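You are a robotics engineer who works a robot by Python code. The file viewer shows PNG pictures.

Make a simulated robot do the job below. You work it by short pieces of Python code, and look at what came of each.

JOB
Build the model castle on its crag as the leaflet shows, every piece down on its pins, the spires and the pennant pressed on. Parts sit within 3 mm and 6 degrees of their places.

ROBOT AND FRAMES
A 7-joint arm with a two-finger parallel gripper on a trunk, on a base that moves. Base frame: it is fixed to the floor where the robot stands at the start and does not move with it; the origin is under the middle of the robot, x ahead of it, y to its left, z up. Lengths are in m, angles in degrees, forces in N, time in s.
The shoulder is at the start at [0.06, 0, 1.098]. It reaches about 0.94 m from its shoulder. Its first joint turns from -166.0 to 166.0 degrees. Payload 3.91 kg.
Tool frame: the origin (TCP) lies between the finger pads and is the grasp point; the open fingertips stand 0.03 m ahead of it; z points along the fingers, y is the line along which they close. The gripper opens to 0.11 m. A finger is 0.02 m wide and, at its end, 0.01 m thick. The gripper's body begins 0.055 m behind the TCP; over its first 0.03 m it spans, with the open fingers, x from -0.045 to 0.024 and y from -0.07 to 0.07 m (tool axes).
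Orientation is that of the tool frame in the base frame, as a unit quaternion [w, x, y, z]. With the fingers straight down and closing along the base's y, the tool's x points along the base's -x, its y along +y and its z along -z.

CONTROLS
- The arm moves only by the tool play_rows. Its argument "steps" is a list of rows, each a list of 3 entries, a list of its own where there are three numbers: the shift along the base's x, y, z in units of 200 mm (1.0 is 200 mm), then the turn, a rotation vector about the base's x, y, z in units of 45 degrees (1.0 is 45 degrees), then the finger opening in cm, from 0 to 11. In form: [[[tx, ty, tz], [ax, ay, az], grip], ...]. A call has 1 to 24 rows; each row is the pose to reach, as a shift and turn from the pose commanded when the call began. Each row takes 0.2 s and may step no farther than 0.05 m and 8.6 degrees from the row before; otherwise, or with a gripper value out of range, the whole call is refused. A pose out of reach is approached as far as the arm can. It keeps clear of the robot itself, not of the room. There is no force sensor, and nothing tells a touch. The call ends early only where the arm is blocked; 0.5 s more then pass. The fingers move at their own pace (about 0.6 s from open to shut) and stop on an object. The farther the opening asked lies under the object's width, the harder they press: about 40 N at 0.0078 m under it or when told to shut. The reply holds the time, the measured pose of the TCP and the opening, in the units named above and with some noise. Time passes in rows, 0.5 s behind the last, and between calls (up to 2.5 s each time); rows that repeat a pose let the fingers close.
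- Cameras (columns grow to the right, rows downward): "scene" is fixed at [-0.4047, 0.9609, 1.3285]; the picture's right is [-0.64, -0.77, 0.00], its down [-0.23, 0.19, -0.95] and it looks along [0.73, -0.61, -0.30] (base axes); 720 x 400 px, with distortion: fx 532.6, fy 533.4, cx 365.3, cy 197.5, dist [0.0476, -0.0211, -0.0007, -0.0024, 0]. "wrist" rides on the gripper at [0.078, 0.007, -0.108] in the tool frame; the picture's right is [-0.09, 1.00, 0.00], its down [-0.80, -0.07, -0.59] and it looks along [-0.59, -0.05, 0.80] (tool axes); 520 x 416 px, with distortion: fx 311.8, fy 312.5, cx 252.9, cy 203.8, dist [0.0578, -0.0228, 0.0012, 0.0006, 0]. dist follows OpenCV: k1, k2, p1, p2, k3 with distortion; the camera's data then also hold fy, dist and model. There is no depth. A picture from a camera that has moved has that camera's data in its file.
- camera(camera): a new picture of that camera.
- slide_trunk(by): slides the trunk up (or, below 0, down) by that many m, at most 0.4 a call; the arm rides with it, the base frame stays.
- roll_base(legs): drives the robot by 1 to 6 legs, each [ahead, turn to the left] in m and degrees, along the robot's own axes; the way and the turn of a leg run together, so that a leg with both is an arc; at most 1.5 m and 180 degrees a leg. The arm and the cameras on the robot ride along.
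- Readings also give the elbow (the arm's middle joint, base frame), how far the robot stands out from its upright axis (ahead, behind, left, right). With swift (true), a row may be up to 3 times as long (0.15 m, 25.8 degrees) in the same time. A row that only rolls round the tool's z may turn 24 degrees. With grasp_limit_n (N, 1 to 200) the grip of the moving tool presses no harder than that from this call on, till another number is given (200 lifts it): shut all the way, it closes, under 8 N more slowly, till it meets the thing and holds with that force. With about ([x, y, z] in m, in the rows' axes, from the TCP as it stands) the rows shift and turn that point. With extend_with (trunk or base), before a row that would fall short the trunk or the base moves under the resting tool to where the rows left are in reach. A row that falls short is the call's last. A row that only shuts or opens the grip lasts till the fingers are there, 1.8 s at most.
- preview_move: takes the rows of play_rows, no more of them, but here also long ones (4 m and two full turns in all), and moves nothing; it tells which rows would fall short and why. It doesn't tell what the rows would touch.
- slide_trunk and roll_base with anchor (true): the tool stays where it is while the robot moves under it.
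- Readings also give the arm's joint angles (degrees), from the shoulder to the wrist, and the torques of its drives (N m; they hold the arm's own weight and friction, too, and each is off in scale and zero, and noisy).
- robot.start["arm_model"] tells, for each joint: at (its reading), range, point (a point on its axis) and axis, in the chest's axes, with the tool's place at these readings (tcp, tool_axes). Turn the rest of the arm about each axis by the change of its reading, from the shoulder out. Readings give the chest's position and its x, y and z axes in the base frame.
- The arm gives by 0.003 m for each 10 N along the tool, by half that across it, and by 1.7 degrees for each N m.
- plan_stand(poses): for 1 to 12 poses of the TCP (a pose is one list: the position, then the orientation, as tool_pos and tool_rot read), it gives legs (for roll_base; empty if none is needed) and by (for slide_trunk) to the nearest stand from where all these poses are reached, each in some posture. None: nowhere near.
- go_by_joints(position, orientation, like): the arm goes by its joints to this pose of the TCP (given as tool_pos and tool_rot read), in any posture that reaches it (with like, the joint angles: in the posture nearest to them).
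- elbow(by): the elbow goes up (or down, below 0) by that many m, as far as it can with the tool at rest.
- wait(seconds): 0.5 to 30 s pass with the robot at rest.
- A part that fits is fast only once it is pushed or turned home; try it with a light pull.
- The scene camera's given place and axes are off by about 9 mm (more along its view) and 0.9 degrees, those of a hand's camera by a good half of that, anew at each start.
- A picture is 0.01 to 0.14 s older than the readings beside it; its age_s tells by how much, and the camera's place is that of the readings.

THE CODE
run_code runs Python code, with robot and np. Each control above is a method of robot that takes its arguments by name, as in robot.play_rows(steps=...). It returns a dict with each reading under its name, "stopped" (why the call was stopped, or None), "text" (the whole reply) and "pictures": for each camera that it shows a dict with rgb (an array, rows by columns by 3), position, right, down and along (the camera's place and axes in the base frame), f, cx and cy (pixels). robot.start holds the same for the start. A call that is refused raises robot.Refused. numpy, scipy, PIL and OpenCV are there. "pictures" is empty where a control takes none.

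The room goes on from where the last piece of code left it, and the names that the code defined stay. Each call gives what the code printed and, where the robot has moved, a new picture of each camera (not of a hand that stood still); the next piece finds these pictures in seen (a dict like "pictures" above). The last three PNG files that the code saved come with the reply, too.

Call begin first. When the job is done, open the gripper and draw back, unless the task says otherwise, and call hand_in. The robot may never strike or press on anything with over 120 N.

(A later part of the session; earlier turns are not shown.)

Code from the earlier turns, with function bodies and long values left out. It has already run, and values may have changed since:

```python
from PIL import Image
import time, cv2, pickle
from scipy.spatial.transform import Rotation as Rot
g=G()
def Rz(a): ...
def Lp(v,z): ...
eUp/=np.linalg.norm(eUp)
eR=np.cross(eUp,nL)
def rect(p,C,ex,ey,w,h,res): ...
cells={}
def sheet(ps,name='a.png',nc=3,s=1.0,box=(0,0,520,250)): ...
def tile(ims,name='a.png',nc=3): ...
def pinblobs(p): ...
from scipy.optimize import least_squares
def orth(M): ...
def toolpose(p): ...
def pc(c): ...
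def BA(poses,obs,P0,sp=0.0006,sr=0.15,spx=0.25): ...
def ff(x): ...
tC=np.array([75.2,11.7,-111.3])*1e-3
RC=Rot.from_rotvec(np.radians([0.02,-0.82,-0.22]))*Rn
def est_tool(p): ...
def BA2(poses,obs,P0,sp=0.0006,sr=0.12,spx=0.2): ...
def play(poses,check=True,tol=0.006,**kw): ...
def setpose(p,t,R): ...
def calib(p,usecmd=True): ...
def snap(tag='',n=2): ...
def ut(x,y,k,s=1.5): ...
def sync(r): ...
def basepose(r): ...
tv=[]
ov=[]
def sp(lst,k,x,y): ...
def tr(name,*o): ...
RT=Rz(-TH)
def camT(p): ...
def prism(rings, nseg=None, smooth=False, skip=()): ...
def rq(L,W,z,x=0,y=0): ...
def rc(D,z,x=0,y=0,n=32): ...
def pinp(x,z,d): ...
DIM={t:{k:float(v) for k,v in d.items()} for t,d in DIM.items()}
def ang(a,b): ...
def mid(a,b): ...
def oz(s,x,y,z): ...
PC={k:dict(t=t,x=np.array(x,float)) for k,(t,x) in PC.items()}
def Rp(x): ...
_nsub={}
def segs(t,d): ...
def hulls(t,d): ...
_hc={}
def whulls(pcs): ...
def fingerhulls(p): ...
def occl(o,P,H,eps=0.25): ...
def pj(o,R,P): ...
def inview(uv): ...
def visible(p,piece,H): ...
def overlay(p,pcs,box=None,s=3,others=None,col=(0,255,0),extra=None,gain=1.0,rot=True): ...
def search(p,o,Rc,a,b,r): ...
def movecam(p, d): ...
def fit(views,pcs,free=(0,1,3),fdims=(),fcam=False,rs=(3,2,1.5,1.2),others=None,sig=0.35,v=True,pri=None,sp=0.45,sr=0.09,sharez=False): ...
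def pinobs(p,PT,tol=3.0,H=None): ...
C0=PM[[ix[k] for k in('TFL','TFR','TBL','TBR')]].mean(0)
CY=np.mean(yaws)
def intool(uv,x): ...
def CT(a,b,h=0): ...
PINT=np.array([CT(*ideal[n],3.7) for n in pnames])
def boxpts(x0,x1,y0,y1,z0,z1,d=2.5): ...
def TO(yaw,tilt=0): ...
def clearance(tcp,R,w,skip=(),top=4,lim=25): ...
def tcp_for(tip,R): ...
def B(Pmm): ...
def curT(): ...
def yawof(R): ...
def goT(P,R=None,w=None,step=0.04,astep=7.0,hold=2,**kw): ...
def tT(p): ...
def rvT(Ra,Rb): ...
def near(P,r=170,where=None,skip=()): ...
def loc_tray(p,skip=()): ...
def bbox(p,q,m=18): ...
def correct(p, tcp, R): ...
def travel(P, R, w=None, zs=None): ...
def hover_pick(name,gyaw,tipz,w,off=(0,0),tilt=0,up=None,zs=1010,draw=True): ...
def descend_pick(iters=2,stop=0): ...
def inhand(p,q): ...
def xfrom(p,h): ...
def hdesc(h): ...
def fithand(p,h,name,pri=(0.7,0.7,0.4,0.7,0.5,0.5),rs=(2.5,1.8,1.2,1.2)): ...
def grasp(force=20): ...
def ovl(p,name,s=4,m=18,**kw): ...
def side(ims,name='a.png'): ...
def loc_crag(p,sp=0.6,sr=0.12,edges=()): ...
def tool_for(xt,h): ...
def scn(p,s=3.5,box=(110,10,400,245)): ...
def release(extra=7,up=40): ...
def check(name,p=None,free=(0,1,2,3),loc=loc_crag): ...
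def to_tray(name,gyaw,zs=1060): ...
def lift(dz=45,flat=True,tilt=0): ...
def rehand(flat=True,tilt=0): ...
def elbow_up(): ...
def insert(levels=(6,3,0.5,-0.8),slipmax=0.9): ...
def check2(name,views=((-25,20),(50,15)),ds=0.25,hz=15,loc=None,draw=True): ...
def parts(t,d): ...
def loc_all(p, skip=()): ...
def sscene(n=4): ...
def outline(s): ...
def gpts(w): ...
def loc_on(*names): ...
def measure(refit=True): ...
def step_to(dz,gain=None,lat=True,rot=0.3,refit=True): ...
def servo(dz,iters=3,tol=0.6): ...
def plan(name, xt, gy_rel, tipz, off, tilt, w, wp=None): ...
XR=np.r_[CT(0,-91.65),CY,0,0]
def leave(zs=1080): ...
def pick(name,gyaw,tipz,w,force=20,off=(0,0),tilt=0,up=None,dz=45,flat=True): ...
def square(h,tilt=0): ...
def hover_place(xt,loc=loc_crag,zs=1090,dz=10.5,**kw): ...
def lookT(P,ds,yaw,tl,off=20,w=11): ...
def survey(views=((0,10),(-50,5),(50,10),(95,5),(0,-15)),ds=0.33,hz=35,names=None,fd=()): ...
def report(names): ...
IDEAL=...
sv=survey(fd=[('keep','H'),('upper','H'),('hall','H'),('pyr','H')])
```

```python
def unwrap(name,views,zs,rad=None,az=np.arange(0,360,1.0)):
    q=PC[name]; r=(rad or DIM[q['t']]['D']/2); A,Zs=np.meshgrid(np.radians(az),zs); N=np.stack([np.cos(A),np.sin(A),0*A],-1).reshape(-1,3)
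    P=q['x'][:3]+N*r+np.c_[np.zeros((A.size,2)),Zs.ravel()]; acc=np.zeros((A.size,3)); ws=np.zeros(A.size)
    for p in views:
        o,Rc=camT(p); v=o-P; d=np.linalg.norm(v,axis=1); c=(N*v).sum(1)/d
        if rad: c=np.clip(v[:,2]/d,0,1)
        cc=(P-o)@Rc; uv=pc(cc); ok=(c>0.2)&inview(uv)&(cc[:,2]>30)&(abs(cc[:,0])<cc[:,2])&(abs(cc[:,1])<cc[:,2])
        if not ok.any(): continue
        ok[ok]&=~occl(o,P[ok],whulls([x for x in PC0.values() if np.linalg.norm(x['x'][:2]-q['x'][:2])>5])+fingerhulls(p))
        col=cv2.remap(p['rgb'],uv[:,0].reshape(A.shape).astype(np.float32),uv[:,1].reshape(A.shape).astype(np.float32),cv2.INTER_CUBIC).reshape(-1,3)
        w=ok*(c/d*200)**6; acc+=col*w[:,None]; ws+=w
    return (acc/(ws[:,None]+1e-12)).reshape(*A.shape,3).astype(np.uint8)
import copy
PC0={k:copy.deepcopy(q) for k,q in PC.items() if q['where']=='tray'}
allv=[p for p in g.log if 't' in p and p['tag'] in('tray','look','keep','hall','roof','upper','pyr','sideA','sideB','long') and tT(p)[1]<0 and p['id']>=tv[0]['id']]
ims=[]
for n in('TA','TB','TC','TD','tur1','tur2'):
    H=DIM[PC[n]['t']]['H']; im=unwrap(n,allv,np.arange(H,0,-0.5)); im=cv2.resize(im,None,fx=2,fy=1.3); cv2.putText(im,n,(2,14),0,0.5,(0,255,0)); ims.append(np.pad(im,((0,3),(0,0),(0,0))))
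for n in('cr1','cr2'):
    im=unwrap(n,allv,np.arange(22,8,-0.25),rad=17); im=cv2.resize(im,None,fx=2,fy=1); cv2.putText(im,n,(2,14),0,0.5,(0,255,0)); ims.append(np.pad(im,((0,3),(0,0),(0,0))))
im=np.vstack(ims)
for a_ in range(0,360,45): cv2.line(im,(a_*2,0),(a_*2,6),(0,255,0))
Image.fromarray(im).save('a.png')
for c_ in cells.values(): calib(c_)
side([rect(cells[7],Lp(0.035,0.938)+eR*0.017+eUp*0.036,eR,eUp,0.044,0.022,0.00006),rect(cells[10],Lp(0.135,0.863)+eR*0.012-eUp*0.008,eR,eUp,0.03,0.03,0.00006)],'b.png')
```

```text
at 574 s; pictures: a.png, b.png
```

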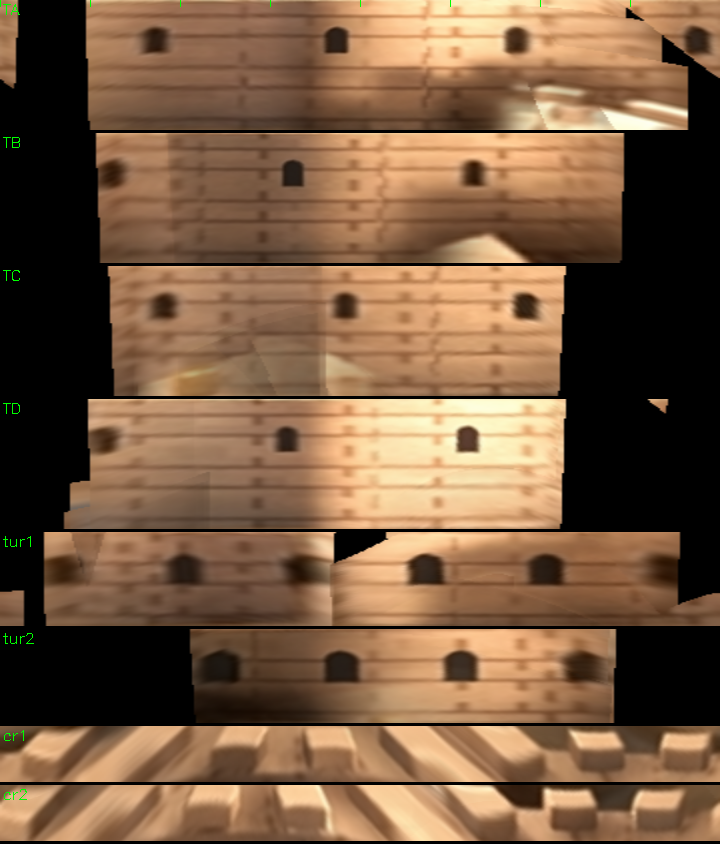

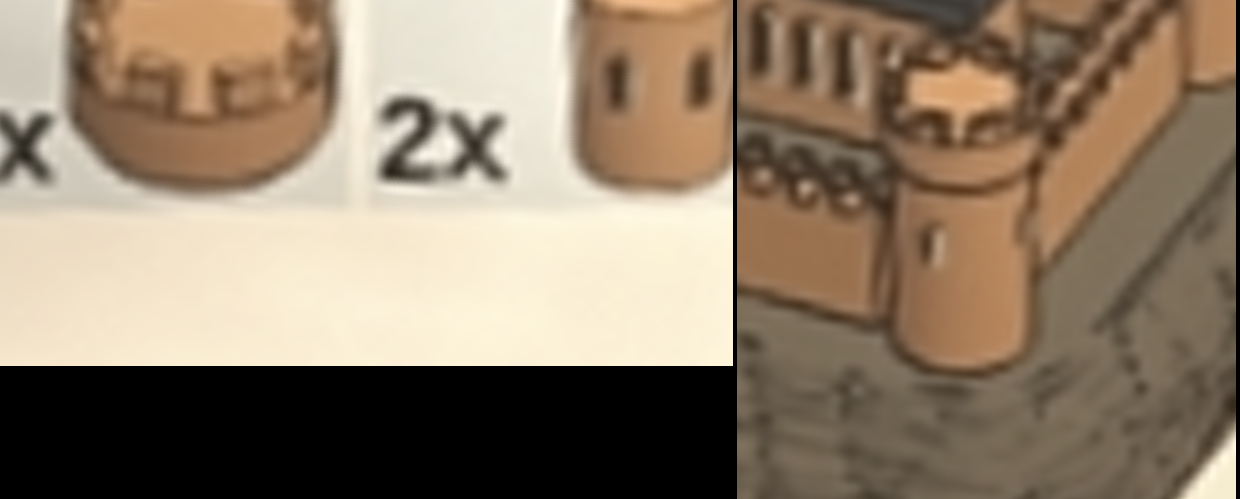

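```python
for n,a_ in dict(TA=78,TB=56.5,TC=82.5,TD=53.5,tur1=32.7,tur2=50.6,cr1=29.5,cr2=16.6).items(): PC[n]['x'][3]=a_
_parts3=parts
def parts(t,d):
    if t=='crown':
        o=[prism([rc(d['D'],0),rc(d['D'],d['H'])],smooth=True,skip=(1,))]
        for i in range(8):
            M=Rz(45*i).as_matrix(); o.append(prism([rq(d['mt'],d['ml'],z,d['r'],0)@M.T for z in(d['H'],d['H']+d['mh'])],skip=(0,)))
        return o
    return _parts3(t,d)
DIM['crown'].update(mt=3.5,ml=7.5,r=16.5,mh=4.5,H=14.); _nsub.pop('crown'); _hc.clear()
for n in('cr1','cr2'): PC[n]['t']='crownm'
DIM['crownm']=DIM['crown']; _parts4=parts
def parts(t,d): return _parts4('crown' if t=='crownm' else t,d)
oth=[PC[k] if k in('cr1','cr2') else q for k,q in PC0.items()]
fit(tv+ov,[PC['cr1'],PC['cr2']],fdims=[('crownm',k) for k in DIM['crownm']],others=oth,rs=(2.5,2,1.5,1.2,1.2)); print({k:round(v,2) for k,v in DIM['crownm'].items()})
def loc_mix(p,skip=(),sp=0.7,sr=0.15):
    t0,R0=tT(p),RT*p['R']; allq=near(C0,200); H=whulls(allq); qs=[q for k,q in PC.items() if q['where']=='castle' and k not in skip]
    for r,tol in ((3.5,4.5),(2,2.5),(1.3,2.5)):
        ob=pinobs(p,PINT,tol,H); j=ob[:,0].astype(int); o,Rc=camT(p); Hh=H+fingerhulls(p); M=[];TG=[];NN=[];W=[]
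        for q in qs:
            i,a,b=visible(p,q,Hh)
            if len(i): tg,n,w,off=search(p,o,Rc,a,b,r); M.append((a+b)/2);TG.append(tg);NN.append(n);W.append(w*min(1,np.sqrt(40/len(i))))
        M,TG,NN,W=[np.concatenate(x) for x in(M,TG,NN,W)] if M else (np.zeros((0,3)),np.zeros((0,2)),np.zeros((0,2)),np.zeros(0))
        def f(d):
            R=Rot.from_rotvec(np.radians(d[3:]))*R0; o=t0+d[:3]+R.apply(tC*1e3); Rm=(R*RC).as_matrix()
            e=((pj(o,Rm,M)-TG)*NN).sum(1); c=max(0.4,0.3*r); e=np.sign(e)*c*np.sqrt(np.log1p((e/c)**2))
            ep=(pj(o,Rm,PINT[j])-ob[:,1:]).ravel(); ep=np.sign(ep)*0.6*np.sqrt(np.log1p((ep/0.6)**2))
            return np.r_[ep/0.25,e*W/0.9,d[:3]/sp,d[3:]/sr]
        s=least_squares(f,d if r<3 else np.zeros(6)); d=s.x
        setpose(p,B(t0+d[:3]),RT.inv()*Rot.from_rotvec(np.radians(d[3:]))*R0)
    o,Rc=camT(p); e=((pj(o,Rc,M)-TG)*NN).sum(1)[W>0.2]; ep=pj(o,Rc,PINT[j])-ob[:,1:]
    return len(ob),round(float(np.sqrt((ep**2).mean())),2) if len(ob) else None,len(e),round(float(np.mean(abs(e)<0.6)),2) if len(e) else 0
TW={'TBL':(61.79,91.65),'TBR':(61.79,-91.65),'TFL':(-61.79,91.65),'TFR':(-61.79,-91.65)}
for k,(a_,b_) in TW.items():
    for gy in(-45,0,45,90):
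        R=TO(gy); print(k,gy,clearance(tcp_for(CT(a_,b_,36.5),R),R,39,top=2))
for n in('TA','TB','TC','TD'):
    x=PC[n]['x']
    for gy in(x[3]-90,x[3]-45,x[3]):
        R=TO(gy); print(n,gy,clearance(tcp_for(x[:3]+[0,0,36.5],R),R,46,top=1,skip=[n]))
```

```text
crownm [ 830.46 -270.81  824.2    28.41    0.      0.  ] sd [0.11 0.07 0.31] n,inl (475, 0.75)
crownm [ 705.74 -441.9   824.2    14.83    0.      0.  ] sd [0.07 0.06 0.25] n,inl (423, 0.76)
{'D': np.float64(33.98), 'H': np.float64(14.46), 'mt': np.float64(3.06), 'ml': np.float64(6.92), 'r': np.float64(16.47), 'mh': np.float64(4.96)}
TBL -45 [(2.9, 'fing', 'long'), (3.4, 'fing', 'sideA')]
TBL 0 [(2.9, 'fing', 'long'), (13.4, 'fing', 'sideA')]
TBL 45 [(2.9, 'fing', 'long'), (3.4, 'fing', 'sideA')]
TBL 90 [(3.4, 'fing', 'sideA'), (13.4, 'fing', 'long')]
TBR -45 [(2.9, 'fing', 'long'), (3.2, 'fing', 'sideB')]
TBR 0 [(2.9, 'fing', 'long'), (13.5, 'fing', 'sideB')]
TBR 45 [(2.9, 'fing', 'long'), (3.2, 'fing', 'sideB')]
TBR 90 [(3.2, 'fing', 'sideB'), (12.9, 'fing', 'roof')]
TFL -45 [(3.4, 'fing', 'sideA'), (22.0, 'block', 'pyr')]
TFL 0 [(12.9, 'fing', 'sideA')]
TFL 45 [(3.4, 'fing', 'sideA'), (13.1, 'body', 'pyr')]
TFL 90 [(3.4, 'fing', 'sideA'), (22.8, 'body', 'pyr')]
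TFR -45 [(3.2, 'fing', 'sideB')]
TFR 0 [(13.2, 'fing', 'sideB')]
TFR 45 [(3.2, 'fing', 'sideB')]
TFR 90 [(3.2, 'fing', 'sideB'), (23.6, 'fing', 'hall')]
TA -12.0 []
TA 33.0 []
TA 78.0 [(14.9, 'fing', 'shortA')]
TB -33.5 [(19.9, 'fing', 'shortB')]
TB 11.5 []
TB 56.5 [(16.8, 'fing', 'shortB')]
TC -7.5 []
TC 37.5 []
TC 82.5 [(20.7, 'fing', 'cr2')]
TD -36.5 []
TD 8.5 [(22.2, 'fing', 'cr2')]
TD 53.5 [(17.1, 'fing', 'cr2')]
at 574 s; pictures: none, as the robot has not moved
```

```python
def hover_place(xt,loc=loc_mix,zs=1090,dz=10.5,bias=(0,0),zb=39,h0=55,**kw):
    xt=np.array(xt,float); g.pl=dict(xt=xt,loc=loc,**kw); P,R=tool_for(xt,g.h); w=g.last['width']*1e3
    PC[g.name]['x'][2]+=500; cl=clearance(P,R,w+7,skip=[g.name],top=3); print('yaw',round(yawof(R),1),'clear',cl)
    if cl and cl[0][0]<kw.get('mincl',2.0): raise RuntimeError('tight')
    c=curT(); bias=np.r_[bias,0.]
    if c[1]<0:
        travel(np.array([min(c[0],590),max(c[1],-120) if c[0]<650 else min(c[1],-100),zs]),g.R,zs=zs); elbow_up()
    travel(P+bias+[0,0,h0],R,zs=max(zs,P[2]+h0)); p,e=measure()
    if np.hypot(*(e[:2]-bias[:2]))>4: raise RuntimeError('far off')
    if bias.any() or kw.get('slow'):
        g.pl['xt']=xt+np.r_[bias,0,0,0]; g.pl['offs']=[]
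        goT(curT()+[-(e[0]-bias[0])*.5,-(e[1]-bias[1])*.5,zb+4-e[2]],step=0.008,hold=3); measure(); servo(zb,iters=2)
        s0=g.hm[0].copy()
        for z in kw.get('levels',(zb-9,dz+2)):
            p,e=step_to(z,rot=9)
            if np.linalg.norm(g.hm[0]-s0)>0.9 or e[2]-z>1.8: Image.fromarray(scn(p,s=3)).save('a.png'); raise RuntimeError('resistance')
        g.pl['xt']=xt; g.pl['offs']=[o+bias for o in g.pl['offs']]; step_to(dz)
    else:
        goT(curT()+[-e[0]*.5,-e[1]*.5,dz+5-e[2]],step=0.012,hold=3); g.pl['offs']=[]; measure(); servo(dz)
    print('J',g.last['joint angles'])
def measure(refit=True):
    k=g.pl; p=snap('place'); q=PC[g.name]; q['x']=xfrom(p,g.h); info=k['loc'](p)
    g.hm=fithand(p,g.h,g.name,pri=(0.5,0.5,0.4,0.4,0.4,0.4),rs=(2.5,1.5,1.2))
    q['x']=xfrom(p,g.h); e=q['x']-k['xt']; e[3]=(e[3]+180)%360-180; k['p']=p; k['e']=e; k.setdefault('offs',[]).append(e[:3]-curT())
    print(' e',' '.join('%.2f'%v for v in e),'| loc',*info,'| slip',' '.join('%.2f'%v for v in g.hm[0]-g.h[0]),'| tq',*g.last['joint torques'][1:4:2]); return p,e
def tower(name,spot,gy):
    pick(name,gy,36.7,46,flat=False); a_,b_=TW[spot]; IDEAL[name]=(a_,b_,0,None)
    bias=(1.3*np.sign(a_),1.3*np.sign(b_)*(a_>0))
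    hover_place(np.r_[CT(a_,b_),CY+np.round((PC[name]['x'][3]-gy)/90)*90,0,0],bias=bias,ytol=9)
    Image.fromarray(scn(g.pl['p'],s=2.6)).save('b.png')
tower('TA','TBL',-12)
```

```text
clear []
tool seen-cmd [-2.27  1.31 -0.47] [-0.22  0.32  0.16] piece shift [ 0.   -0.09  0.    0.    0.    0.  ] (66, 0.91) J [5.2, 29.7, 1.5, 120.7, -1.9, 29.8, 9.4]
 at grasp: off [ 0.84 -1.44  0.18] [-0.01 -0.1   0.14] (56, 0.86)
 at grasp: off [-0.23  0.75  0.11] [-0.   -0.14 -0.35] (58, 0.91)
before pos [-0.23 -0.71 66.81] lean(x,y) [-0.14  0.03] yaw 89.65
width 0.0312
closed pos [-0.27 -0.21 66.9 ] lean(x,y) [-0.16 -0.08] yaw 89.65 (59, 0.83)
held: free pos [-0.4  -0.28 67.07] lean(x,y) [-0.09 -0.14] yaw 89.65 | used pos [-0.3  -0.31 66.85] lean(x,y) [-0.11 -0.03] yaw 89.65 (58, 0.86) w 0.0312
yaw -0.3 clear [(3.2, 'fing', 'long'), (12.6, 'fing', 'sideA'), (16.7, 'body', 'pyr')]
 e -0.04 1.54 56.03 -0.00 -0.12 -0.18 | loc 0 None 355 0.81 | slip 0.01 0.14 0.14 | tq -26.89 -8.07
 e -0.22 0.09 42.45 0.05 -0.11 -0.17 | loc 0 None 327 0.8 | slip 0.03 0.13 0.19 | tq -27.07 -8.41
 e 0.46 -0.28 38.75 0.03 -0.18 -0.18 | loc 0 None 312 0.87 | slip 0.02 0.14 0.21 | tq -27.31 -8.41
 e 0.44 -0.21 38.82 0.03 -0.15 -0.19 | loc 0 None 313 0.84 | slip 0.02 0.14 0.20 | tq -27.06 -8.54
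 e -0.03 0.44 29.46 0.03 -0.08 -0.18 | loc 0 None 316 0.77 | slip 0.03 0.10 0.24 | tq -27.28 -8.15
 e -0.21 0.10 12.21 0.05 -0.10 -0.24 | loc 0 None 246 0.88 | slip 0.06 0.12 0.22 | tq -27.37 -8.03
 e -0.27 -0.13 11.04 0.08 -0.12 -0.23 | loc 0 None 234 0.88 | slip 0.04 0.13 0.21 | tq -27.05 -8.44
J [-39.3, 59.6, 12.7, 55.6, -12.4, 65.7, 50.9]
at 602 s; pictures: scene, wrist, a.png, b.png
```

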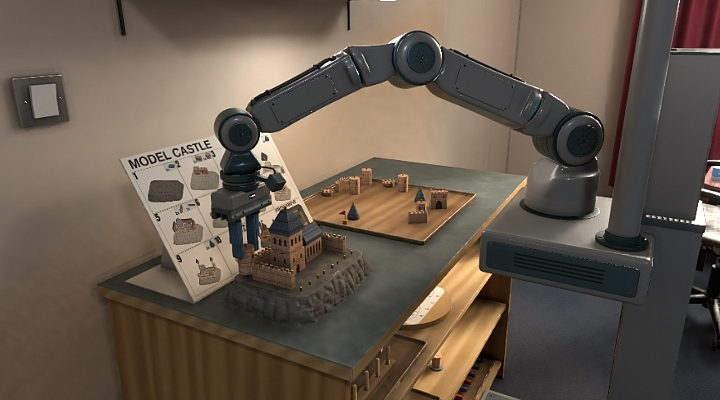

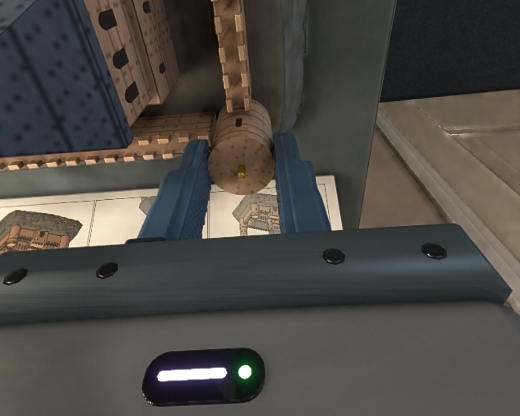

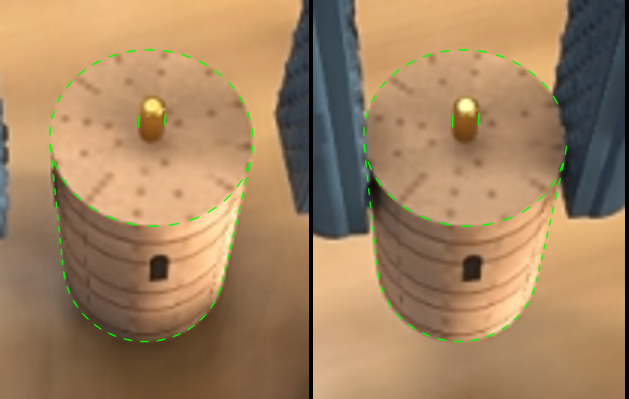

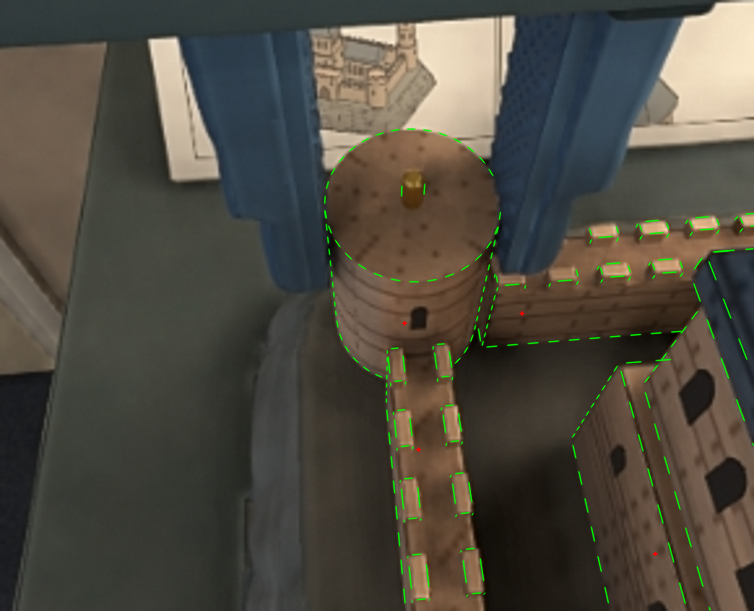

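```python
def check1(name):
    p=snap('check'); info=loc_mix(p,skip=[name]); q=PC[name]; fit([p],[q],free=(0,1,3),pri=(1.5,1.5,1.5,2,1,1),others=near(C0,200),rs=(3,2,1.5,1.2),v=False)
    e=q['x']-g.pl['xt']; q['xt']=g.pl['xt'].copy(); print(name,'placed - target',e[[0,1,3]].round(2),q['q'],'loc',info); return p
insert(); release(extra=7,up=35); p=check1('TA'); iA=scn(p,s=2.2)
tower('TC','TBR',-7.5); side([iA,scn(g.pl['p'],s=2.2)],'b.png')
```

```text
e 0.20 -0.27 6.21 0.07 -0.11 -0.23 | loc 0 None 217 0.82 | slip 0.06 0.13 0.13 | tq -26.72 -8.47
 e 0.03 -0.07 2.25 0.06 -0.31 0.05 | loc 0 None 212 0.86 | slip 0.04 0.14 0.12 | tq -27.55 -7.78
 e -0.03 -0.33 1.06 0.06 -0.28 -0.11 | loc 0 None 209 0.82 | slip 0.03 0.14 0.11 | tq -26.75 -7.33
 e 0.00 -0.14 -0.64 0.07 -0.22 -0.10 | loc 0 None 206 0.82 | slip 0.03 0.15 0.10 | tq -26.49 -7.17
TA placed - target [-0.26 -0.04  0.  ] (63, 0.95) loc (0, None, 313, 0.77)
clear []
tool seen-cmd [-0.72  1.58  0.12] [-0.1   0.19  0.27] piece shift [ 0.   -0.07  0.    0.    0.    0.  ] (59, 0.92) J [24.7, 64.2, 2.4, 49.3, -2.5, 66.6, -15.6]
 at grasp: off [ 0.79 -1.04 -1.37] [-0.09  0.16 -0.23] (55, 0.84)
 at grasp: off [ 0.13 -0.34  0.47] [ 0.14 -0.23 -0.23] (56, 0.82)
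before pos [ 0.42  0.12 67.17] lean(x,y) [-0.21  0.17] yaw 89.77
width 0.0307
closed pos [ 0.43 -0.41 67.34] lean(x,y) [-0.15  0.16] yaw 89.77 (54, 0.91)
held: free pos [ 0.35 -0.5  67.36] lean(x,y) [-0.16  0.23] yaw 89.77 | used pos [ 0.48 -0.4  67.2 ] lean(x,y) [-0.21  0.16] yaw 89.77 (53, 0.92) w 0.0307
yaw -0.1 clear [(3.6, 'fing', 'long'), (12.5, 'fing', 'sideB'), (21.7, 'fing', 'roof')]
 e 0.01 -0.68 55.58 0.16 -0.11 0.01 | loc 0 None 392 0.83 | slip -0.09 -0.04 0.05 | tq -22.11 -7.38
 e -0.59 0.00 42.82 0.22 -0.12 0.03 | loc 0 None 379 0.83 | slip -0.07 -0.02 0.08 | tq -21.98 -7.4
 e -0.29 0.38 39.13 0.24 -0.11 0.02 | loc 0 None 372 0.8 | slip -0.04 0.01 0.12 | tq -22.18 -7.51
 e 0.31 -0.34 38.83 0.24 -0.12 0.05 | loc 0 None 372 0.81 | slip -0.07 -0.02 0.14 | tq -21.93 -7.45
 e 1.94 -0.11 30.15 0.25 -0.13 0.00 | loc 0 None 347 0.82 | slip -0.03 0.01 0.11 | tq -22.25 -7.44
 e 0.52 -0.24 12.26 0.25 -0.14 0.01 | loc 0 None 334 0.78 | slip -0.06 -0.00 0.11 | tq -22.79 -7.16
 e 0.45 -0.14 10.19 0.24 -0.15 0.01 | loc 0 None 342 0.76 | slip -0.08 -0.04 0.27 | tq -22.52 -7.11
J [-22.1, 42.7, 13.9, 90.3, -12.7, 48.4, 40.5]
at 640 s; pictures: scene, wrist, a.png, b.png
```

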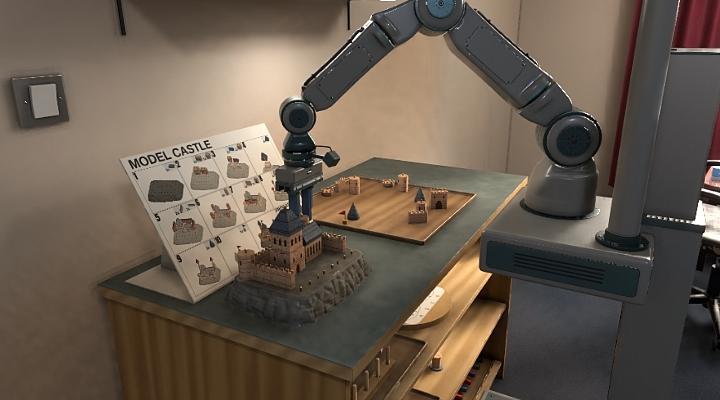

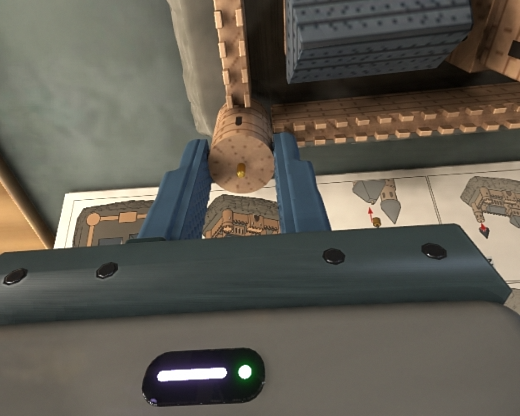

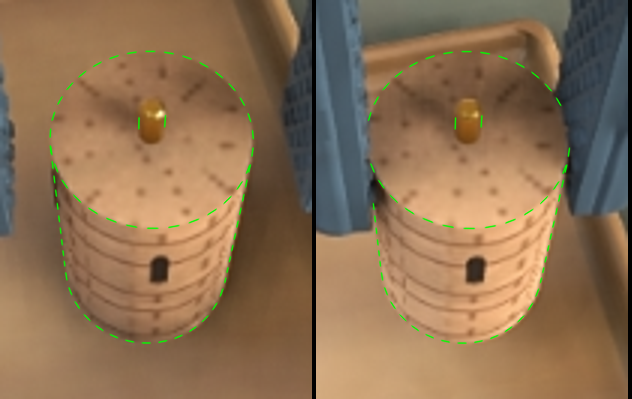

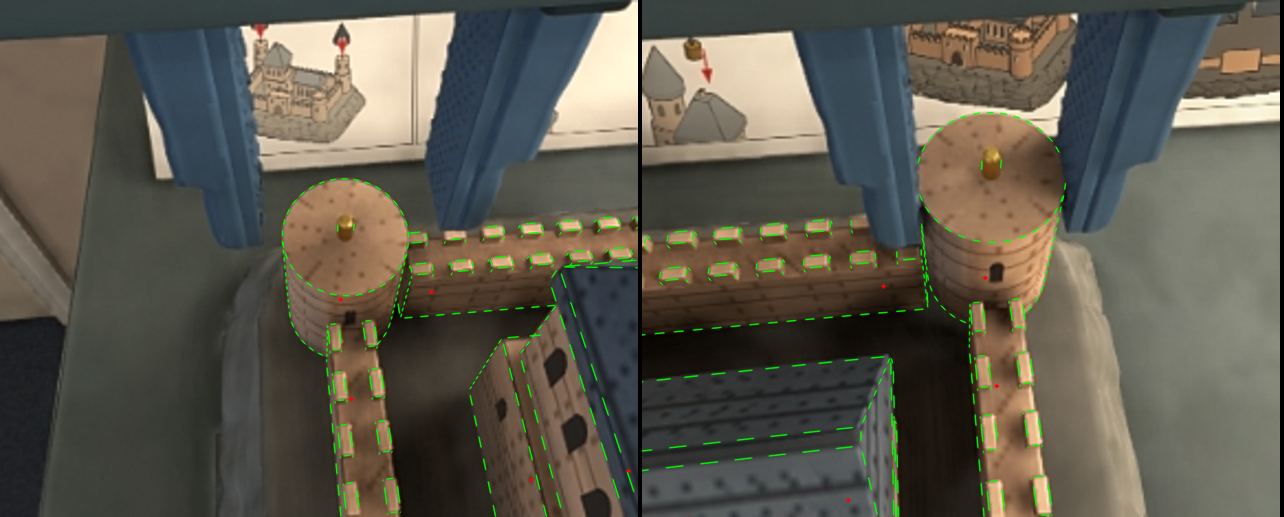

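```python
_side=side
def side(ims,name='a.png'):
    if name=='a.png' and getattr(g,'quiet',False): return
    _side(ims,name)
g.quiet=True
insert(); release(extra=7,up=35); p=check1('TC'); iA=scn(p,s=2.2)
tower('TB','TFL',-33.5); insert(); release(extra=7,up=35); p=check1('TB'); side([iA,scn(p,s=2.2)],'b.png')
```

```text
e -0.21 -0.08 5.86 0.24 -0.15 0.03 | loc 0 None 322 0.73 | slip -0.03 -0.01 0.16 | tq -22.49 -7.23
 e 0.09 0.01 3.18 0.22 -0.18 0.02 | loc 0 None 319 0.78 | slip -0.01 0.00 0.14 | tq -22.48 -7.15
 e 0.33 0.02 0.57 0.22 -0.21 0.01 | loc 0 None 318 0.77 | slip 0.01 0.02 0.13 | tq -22.69 -7.1
 e 0.46 0.00 -0.68 0.20 -0.17 -0.00 | loc 0 None 313 0.74 | slip -0.01 0.01 0.12 | tq -22.55 -6.95
TC placed - target [0.11 0.1  0.  ] (62, 0.9) loc (0, None, 375, 0.84)
clear [(19.9, 'fing', 'shortB'), (24.2, 'fing', 'cr1')]
tool seen-cmd [-0.78 -0.01  1.07] [-0.09  0.23  0.28] piece shift [-0.02 -0.    0.    0.    0.    0.  ] (63, 0.84) J [15.6, 55.1, -0.5, 68.0, 0.2, 57.0, 17.0]
 at grasp: off [-0.07 -0.12 -1.1 ] [ 0.13 -0.25 -0.17] (64, 0.91)
 at grasp: off [0.14 0.06 0.18] [-0.1   0.19 -0.15] (63, 0.87)
before pos [-0.04  0.08 66.88] lean(x,y) [ 0.1  -0.18] yaw 89.85
width 0.0307
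closed pos [-0.18 -0.2  66.98] lean(x,y) [ 0.27 -0.13] yaw 89.85 (58, 0.84)
held: free pos [-0.35 -0.31 67.18] lean(x,y) [ 0.35 -0.06] yaw 89.85 | used pos [-0.07 -0.17 66.93] lean(x,y) [ 0.16 -0.2 ] yaw 89.85 (53, 0.77) w 0.0307
yaw -0.0 clear [(11.9, 'fing', 'sideA')]
 e -1.30 -0.08 55.67 0.13 -0.28 -0.01 | loc 6 0.25 259 0.86 | slip 0.01 0.06 0.05 | tq -23.11 -7.86
 e 0.02 0.19 43.63 0.21 -0.31 -0.01 | loc 6 0.37 214 0.83 | slip -0.02 0.05 0.01 | tq -23.54 -7.76
 e -1.22 -0.37 38.08 0.18 -0.25 0.01 | loc 6 0.34 179 0.88 | slip -0.02 0.04 0.01 | tq -23.1 -7.54
 e 0.15 -0.34 38.88 0.18 -0.34 -0.01 | loc 6 0.32 181 0.75 | slip -0.03 0.04 0.02 | tq -23.53 -7.58
 e -0.82 0.16 29.52 0.15 -0.30 0.05 | loc 6 0.32 141 0.91 | slip -0.02 0.05 -0.01 | tq -23.48 -7.5
 e 0.64 0.30 12.51 0.16 -0.41 -0.05 | loc 5 0.35 114 0.79 | slip -0.01 0.05 0.02 | tq -23.86 -7.36
 e -0.09 -0.41 11.12 0.15 -0.41 -0.00 | loc 5 0.34 112 0.78 | slip -0.02 0.05 0.01 | tq -23.51 -7.44
J [-41.2, 47.7, 19.3, 81.6, -17.9, 54.1, 65.1]
 e 0.41 -0.51 6.54 0.16 -0.43 -0.11 | loc 5 0.26 93 0.77 | slip -0.02 0.05 0.02 | tq -24.07 -7.41
 e 0.39 -0.11 2.45 0.16 -0.44 -0.04 | loc 4 0.28 86 0.77 | slip -0.01 0.05 0.03 | tq -24.21 -7.49
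 e -0.39 -0.16 1.11 0.18 -0.50 -0.10 | loc 4 0.28 86 0.76 | slip -0.02 0.05 0.02 | tq -23.88 -7.59
 e -0.34 0.15 -0.25 0.16 -0.47 -0.04 | loc 4 0.24 83 0.76 | slip -0.02 0.05 0.03 | tq -24.08 -7.23
TB placed - target [-0.52  0.37  0.  ] (66, 0.88) loc (6, 0.37, 191, 0.91)
at 684 s; pictures: scene, wrist, b.png
```

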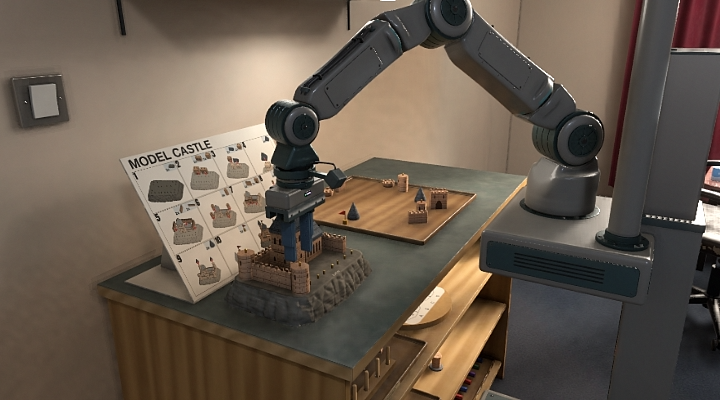

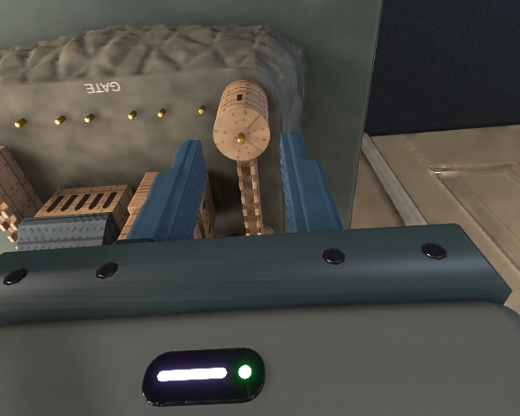

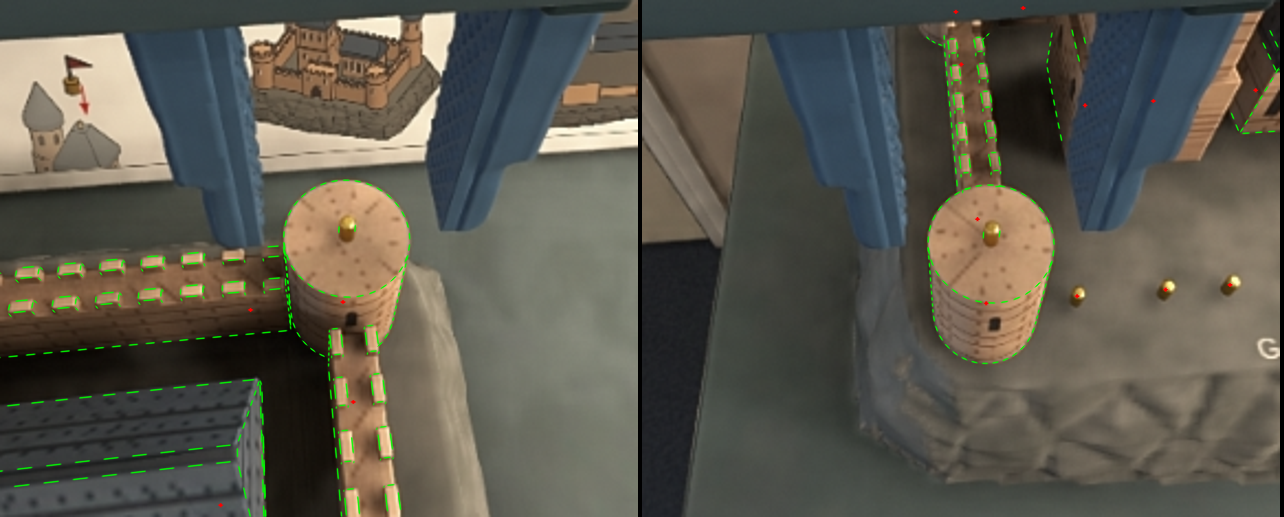

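```python
tower('TD','TFR',-36.5); insert(); release(extra=7,up=35); p=check1('TD')
def survey(views=((0,10),(-50,5),(50,10),(95,5),(0,-12)),ds=0.33,hz=35,names=None,fd=(),tilt=False):
    goT(np.r_[curT()[:2],max(curT()[2],g.zsafe)]); vs=[]
    for yw,tl in views:
        try: p=lookT(CT(0,0,hz),ds,yw,tl)
        except RuntimeError as ex: print(yw,tl,ex); continue
        vs.append(p); loc_mix(p)
    names=names or [k for k,q in PC.items() if q['where']=='castle']
    fit(vs,[PC[n] for n in names],free=(0,1,2,3),fdims=fd,pri=(2,2,2,2,1,1),others=near(C0,200),v=False,fcam=True,sp=0.15,sr=0.03)
    report(names); return vs
sv=survey(); Image.fromarray(overlay(sv[0],near(C0,200),box=(90,0,430,245),s=3)).save('b.png')
```

```text
clear []
tool seen-cmd [ 0.37 -1.2   0.75] [-0.06  0.14  0.21] piece shift [-0.03  0.09  0.    0.    0.    0.  ] (64, 0.88) J [27.8, 44.7, -0.8, 89.4, 0.5, 46.0, 7.5]
 at grasp: off [ 0.66  1.2  -0.63] [-0.03  0.08  0.17] (61, 0.87)
 at grasp: off [-1.4   0.23 -0.34] [ 0.13 -0.25 -0.29] (58, 0.81)
before pos [-1.12  0.36 66.37] lean(x,y) [-0.12  0.26] yaw 89.71
width 0.0311
closed pos [-0.95 -0.49 66.33] lean(x,y) [-0.09  0.24] yaw 89.71 (61, 0.82)
held: free pos [-1.02 -0.5  66.47] lean(x,y) [-0.06  0.2 ] yaw 89.71 | used pos [-0.96 -0.5  66.39] lean(x,y) [-0.09  0.22] yaw 89.71 (62, 0.87) w 0.0311
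yaw -0.2 clear [(12.4, 'fing', 'sideB')]
 e -2.08 -1.16 55.12 -0.01 -0.16 0.06 | loc 6 0.11 292 0.84 | slip 0.06 0.09 -0.02 | tq -17.17 -6.42
 e -0.75 0.24 42.84 -0.03 -0.21 0.04 | loc 6 0.1 222 0.81 | slip 0.05 0.09 -0.04 | tq -17.62 -6.75
 e 1.04 0.32 38.91 -0.03 -0.18 0.01 | loc 6 0.1 204 0.81 | slip 0.05 0.10 -0.03 | tq -17.36 -6.62
 e 0.19 -0.05 38.77 -0.01 -0.19 0.04 | loc 6 0.1 200 0.82 | slip 0.05 0.09 -0.05 | tq -17.29 -6.43
 e -0.22 -0.34 29.84 -0.01 -0.19 0.05 | loc 6 0.12 162 0.83 | slip 0.05 0.10 -0.00 | tq -17.64 -6.48
 e -0.16 0.13 12.36 -0.04 -0.20 0.04 | loc 6 0.11 119 0.85 | slip 0.05 0.08 -0.03 | tq -18.51 -5.91
 e 0.81 0.59 10.76 -0.05 -0.20 0.04 | loc 6 0.14 122 0.86 | slip 0.06 0.09 -0.05 | tq -17.77 -6.21
J [-24.7, 31.8, 18.6, 112.7, -16.1, 37.8, 53.5]
 e -0.53 0.13 6.23 -0.02 -0.17 0.10 | loc 4 0.08 100 0.93 | slip 0.05 0.08 -0.01 | tq -18.19 -5.98
 e -0.03 -0.52 3.75 -0.03 -0.17 0.10 | loc 4 0.08 94 0.91 | slip 0.06 0.09 -0.03 | tq -17.71 -6.5
 e 0.09 0.07 0.86 -0.05 -0.19 0.07 | loc 4 0.08 85 0.89 | slip 0.05 0.09 -0.01 | tq -18.15 -5.99
 e -0.07 0.05 -0.79 -0.04 -0.14 -0.03 | loc 4 0.07 83 0.89 | slip 0.04 0.10 -0.05 | tq -18.56 -5.18
TD placed - target [-0.54  0.32  0.  ] (65, 0.92) loc (6, 0.14, 224, 0.82)
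keep    off [-0.43 -0.72 -0.21] yaw -0.2 (274, 0.81)
hall    off [-0.68 -0.16  0.21] yaw 0.3 (131, 0.93)
upper   off [-1.01 -0.87 -0.48] yaw 0.2 (114, 0.81)
pyr     off [-1.25 -1.25 -0.12] yaw 0.5 (440, 0.69)
roof    off [-0.74 -0.43 -0.05] yaw 0.4 (474, 0.73)
TA      off [-0.28  0.16 -0.15] yaw 0.0 (215, 0.9)
TB      off [-0.43  0.51 -0.45] yaw 0.0 (214, 0.89)
TC      off [-0.06  0.14 -0.03] yaw 0.0 (225, 0.94)
TD      off [-0.45  0.17 -0.43] yaw 0.0 (219, 0.91)
long    off [ 0.05 -0.71  0.04] yaw -0.0 (912, 0.8)
sideA   off [ 0.14 -0.37 -0.12] yaw 0.3 (477, 0.86)
sideB   off [-0.28 -0.11  0.07] yaw 0.2 (485, 0.88)
at 735 s; pictures: scene, wrist, b.png
```

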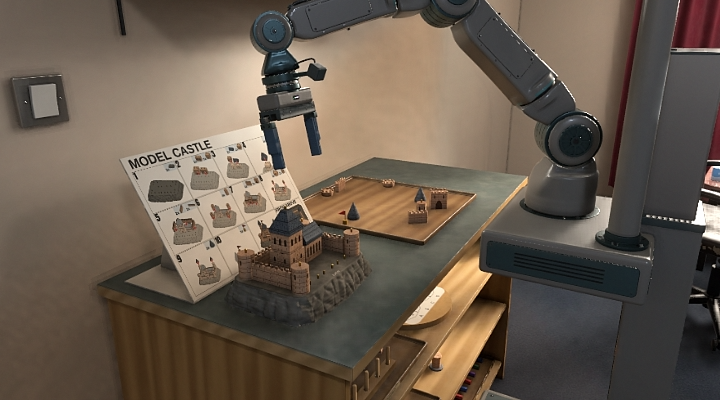

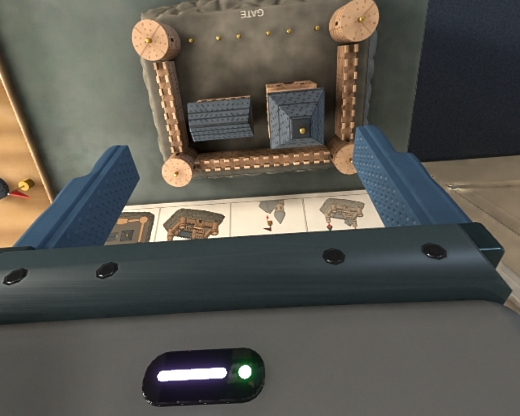

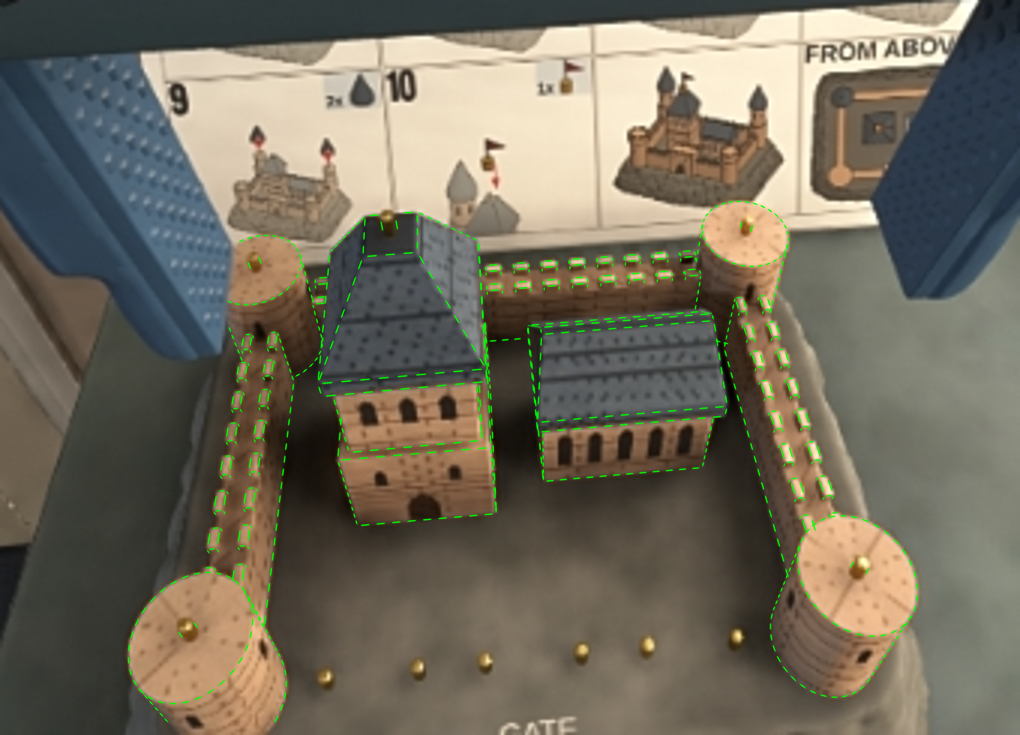

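```python
XSL=np.r_[CT(-61.75,49.35),90+CY,0,0]; XSR=np.r_[CT(-61.75,-49.35),90+CY,0,0]; XG=np.r_[CT(-61.75,0),90+CY,0,0]
def scan(x,opts,w):
    for gy,tilt,off,tipz in opts:
        R=TO(gy,tilt); tcp=tcp_for(x[:3]+[0,off,tipz],R); print(gy,tilt,off,tipz,min((clearance(tcp+[0,0,dz],R,w,top=2) or [(99,)] for dz in(0,15,40)),key=lambda c:c[0][0]))
scan(XSL,[(90,0,0,22),(90,-20,0,20),(90,-25,0,20),(90,-25,-4,21),(-90,25,-4,21),(90,25,-8,21),(90,30,-10,21),(90,35,-10,21)],19)
scan(XSR,[(90,0,0,17)],19); scan(XG,[(90,0,0,33),(90,0,-5,33),(90,0,-5,35)],35)
```

```text
90 0 0 22 [(-3.9, 'body', 'pyr'), (16.8, 'body', 'upper')]
90 -20 0 20 [(5.4, 'fing', 'TB'), (6.5, 'body', 'pyr')]
90 -25 0 20 [(2.9, 'fing', 'TB'), (12.9, 'fing', 'sideA')]
90 -25 -4 21 [(5.7, 'fing', 'TB'), (9.9, 'body', 'pyr')]
-90 25 -4 21 [(5.7, 'fing', 'TB'), (9.9, 'body', 'pyr')]
90 25 -8 21 [(-4.3, 'body', 'pyr'), (12.3, 'body', 'upper')]
90 30 -10 21 [(-1.5, 'body', 'pyr'), (13.2, 'body', 'upper')]
90 35 -10 21 [(4.2, 'body', 'pyr'), (13.6, 'body', 'upper')]
90 0 0 17 [(17.1, 'fing', 'TD')]
90 0 0 33 [(1.0, 'body', 'pyr'), (15.1, 'fing', 'pyr')]
90 0 -5 33 [(1.9, 'body', 'pyr'), (15.1, 'fing', 'pyr')]
90 0 -5 35 [(2.8, 'body', 'pyr'), (15.1, 'fing', 'pyr')]
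at 735 s; pictures: none, as the robot has not moved
```

```python
scan(XSL,[(90,-23,-3,21)],19); scan(XG,[(90,14,-2,32)],35)
IDEAL.update(shortA=(-61.75,49.35,0,0),shortB=(-61.75,-49.35,0,0),gate=(-61.75,0,0,0))
g.quiet=False
pick('shortA',PC['shortA']['x'][3]+180,21,26,off=(3,0),tilt=-23,up=32)
hover_place(XSL+[0,0,0,180,0,0],bias=(0,-2.0),zb=54,h0=72,levels=(45,28,12.5)); Image.fromarray(scn(g.pl['p'],s=2.6)).save('b.png')
```

```text
90 -23 -3 21 [(6.2, 'fing', 'TB'), (8.2, 'body', 'pyr')]
90 14 -2 32 [(15.1, 'fing', 'pyr'), (18.0, 'fing', 'upper')]
clear [(23.6, 'fing', 'tur1')]
tool seen-cmd [-0.59 -1.85 -0.96] [-0.23 -0.01 -0.07] piece shift [-0.1   0.02  0.   -0.36  0.    0.  ] (72, 0.76) J [8.3, 34.0, 12.9, 122.2, -27.6, 47.8, -11.5]
 at grasp: off [-0.35  1.74  0.67] [ 0.   -0.27  0.22] (83, 0.71)
 at grasp: off [0.54 0.47 0.62] [0.13 0.27 0.22] (83, 0.77)
before pos [-10.66  -0.22  48.98] lean(x,y) [22.51  0.26] yaw 0.23
width 0.0117
closed pos [-10.57  -0.36  48.97] lean(x,y) [22.55  0.03] yaw -0.17 (54, 0.65)
held: free pos [-10.68  -0.43  48.9 ] lean(x,y) [22.73  0.16] yaw -0.30 | used pos [-10.57  -0.4   49.01] lean(x,y) [22.52  0.03] yaw -0.04 (55, 0.71) w 0.0117
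yaw 90.1 clear [(5.9, 'fing', 'TB'), (9.4, 'body', 'pyr'), (15.6, 'fing', 'sideA')]
 e -1.71 -1.87 72.46 -0.02 -0.11 -0.27 | loc 2 0.12 421 0.79 | slip -0.02 0.10 -0.00 | tq -24.61 -6.44
 e -0.41 -0.12 57.82 -0.04 -0.10 -0.31 | loc 2 0.1 398 0.78 | slip -0.02 0.16 -0.01 | tq -24.92 -6.51
 e 0.30 -0.49 54.79 -0.05 -0.08 -0.28 | loc 2 0.08 397 0.76 | slip -0.01 0.14 -0.00 | tq -24.62 -6.69
 e -0.16 0.69 53.46 -0.03 -0.07 -0.31 | loc 2 0.07 391 0.77 | slip -0.01 0.13 -0.01 | tq -24.82 -6.75
 e 0.08 0.42 44.19 -0.06 -0.10 -0.25 | loc 2 0.09 339 0.76 | slip -0.01 0.13 -0.04 | tq -24.98 -6.57
 e 0.44 0.78 28.27 -0.06 -0.06 -0.30 | loc 2 0.12 271 0.78 | slip -0.01 0.11 0.01 | tq -25.16 -6.67
 e 0.72 -0.66 12.08 -0.05 -0.04 -0.30 | loc 2 0.14 193 0.75 | slip -0.01 0.12 0.10 | tq -24.74 -6.22
 e 0.41 0.64 9.88 -0.05 -0.05 -0.31 | loc 2 0.11 210 0.74 | slip -0.00 0.12 0.05 | tq -25.51 -6.47
J [-38.8, 58.6, 31.6, 71.2, -38.0, 80.9, -13.6]
at 766 s; pictures: scene, wrist, a.png, b.png
```

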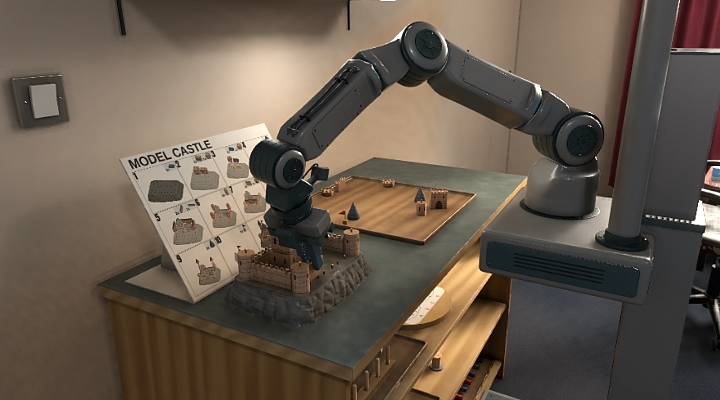

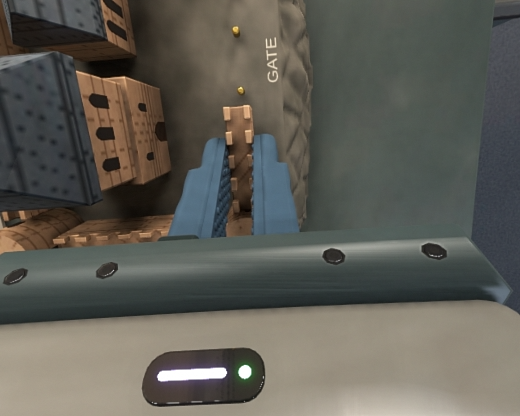

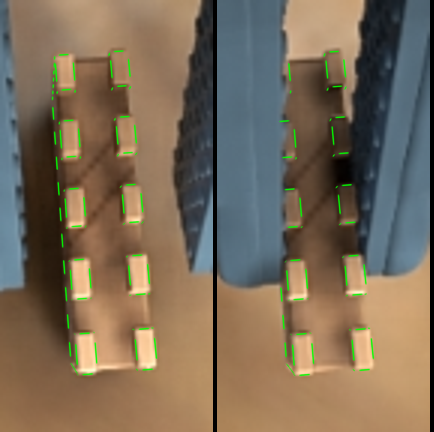

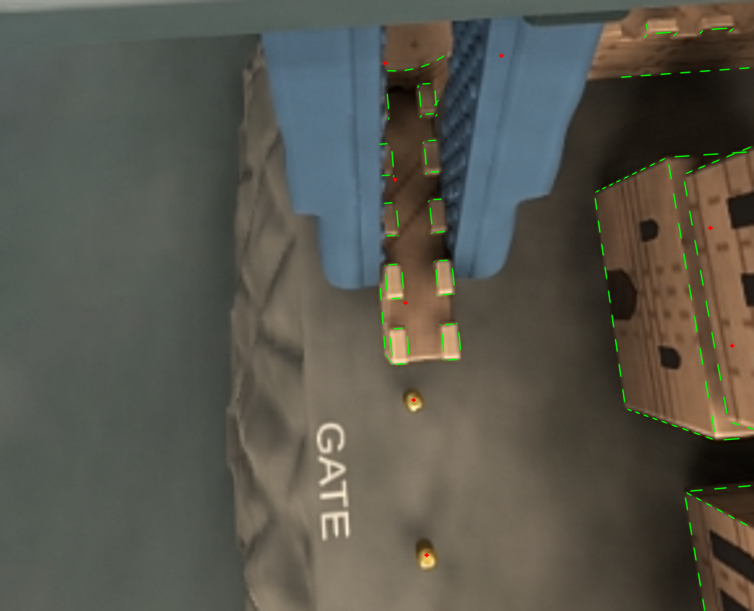

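```python
g.quiet=True
insert(); release(extra=6,up=45); p=check1('shortA'); iA=scn(p,s=2.2)
pick('shortB',PC['shortB']['x'][3]+180,17,26,off=(0,0))
hover_place(XSR+[0,0,0,180,0,0],bias=(0,2.0),zb=54,h0=72,levels=(45,28,12.5)); side([iA,scn(g.pl['p'],s=2.2)],'b.png')
```

```text
e 0.36 -0.53 5.91 -0.06 -0.04 -0.30 | loc 2 0.13 173 0.78 | slip -0.01 0.13 0.06 | tq -25.49 -6.54
 e -0.33 -0.38 3.84 -0.05 -0.05 -0.31 | loc 2 0.13 165 0.74 | slip -0.00 0.12 0.08 | tq -24.56 -6.5
 e -0.31 -0.14 1.57 -0.06 -0.06 -0.32 | loc 2 0.18 160 0.77 | slip -0.00 0.13 0.08 | tq -25.43 -6.37
 e -0.35 -0.07 -0.37 -0.06 -0.03 -0.31 | loc 2 0.15 151 0.78 | slip 0.00 0.13 0.07 | tq -25.07 -6.6
shortA placed - target [-0.45 -0.23 -0.03] (69, 0.84) loc (3, 0.06, 376, 0.76)
clear [(15.7, 'fing', 'rim')]
tool seen-cmd [-1.29 -0.65 -1.16] [ 0.11 -0.18 -0.01] piece shift [ 0.02  0.02  0.   -0.2   0.    0.  ] (98, 0.82) J [24.8, 69.9, 26.1, 45.3, -25.9, 68.9, -101.6]
 at grasp: off [0.91 1.58 0.77] [-0.08  0.22  0.15] (96, 0.8)
 at grasp: off [ 0.33 -0.04  0.06] [ 0.11 -0.19  0.08] (98, 0.82)
before pos [ 0.01  0.49 47.06] lean(x,y) [-0.09 -0.2 ] yaw 0.08
width 0.0115
closed pos [-0.37 -0.19 46.92] lean(x,y) [-0.32  0.05] yaw -0.08 (68, 0.74)
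held: free pos [-0.37 -0.26 47.01] lean(x,y) [-0.78  0.07] yaw 0.34 | used pos [-0.52 -0.16 47.02] lean(x,y) [-0.13 -0.  ] yaw 0.04 (65, 0.72) w 0.0115
yaw 90.1 clear [(16.4, 'fing', 'TD')]
elbow [39.4, 20.8, 20.9, 101.1, -8.0, 59.5, -111.9] [-1.5  1.7  1.5]
 e -1.01 2.76 71.38 0.16 -0.03 0.01 | loc 0 None 567 0.76 | slip 0.12 -0.04 -0.04 | tq -18.47 -6.49
 e -0.38 0.66 58.95 0.18 0.02 0.02 | loc 0 None 547 0.78 | slip 0.12 -0.07 -0.04 | tq -17.86 -6.77
 e -0.00 -0.36 53.77 0.18 0.04 -0.02 | loc 0 None 535 0.8 | slip 0.12 -0.08 -0.04 | tq -18.03 -6.75
 e -0.08 -0.31 53.85 0.18 0.04 -0.01 | loc 0 None 536 0.79 | slip 0.12 -0.08 -0.05 | tq -18.38 -6.47
 e -0.06 -0.78 45.05 0.18 0.02 0.01 | loc 0 None 492 0.83 | slip 0.06 -0.10 -0.01 | tq -18.89 -6.36
 e -0.31 0.34 28.87 0.18 0.05 0.01 | loc 0 None 410 0.88 | slip 0.04 -0.14 0.01 | tq -19.15 -6.06
 e 0.29 -0.78 12.35 0.19 0.01 -0.03 | loc 0 None 326 0.85 | slip -0.02 -0.13 -0.00 | tq -19.59 -5.94
 e 0.26 -0.19 10.48 0.18 0.09 -0.04 | loc 0 None 320 0.82 | slip 0.02 -0.11 -0.04 | tq -19.41 -6.0
J [-21.6, 38.9, 28.0, 107.5, -26.9, 40.0, -25.2]
at 809 s; pictures: scene, wrist, b.png
```

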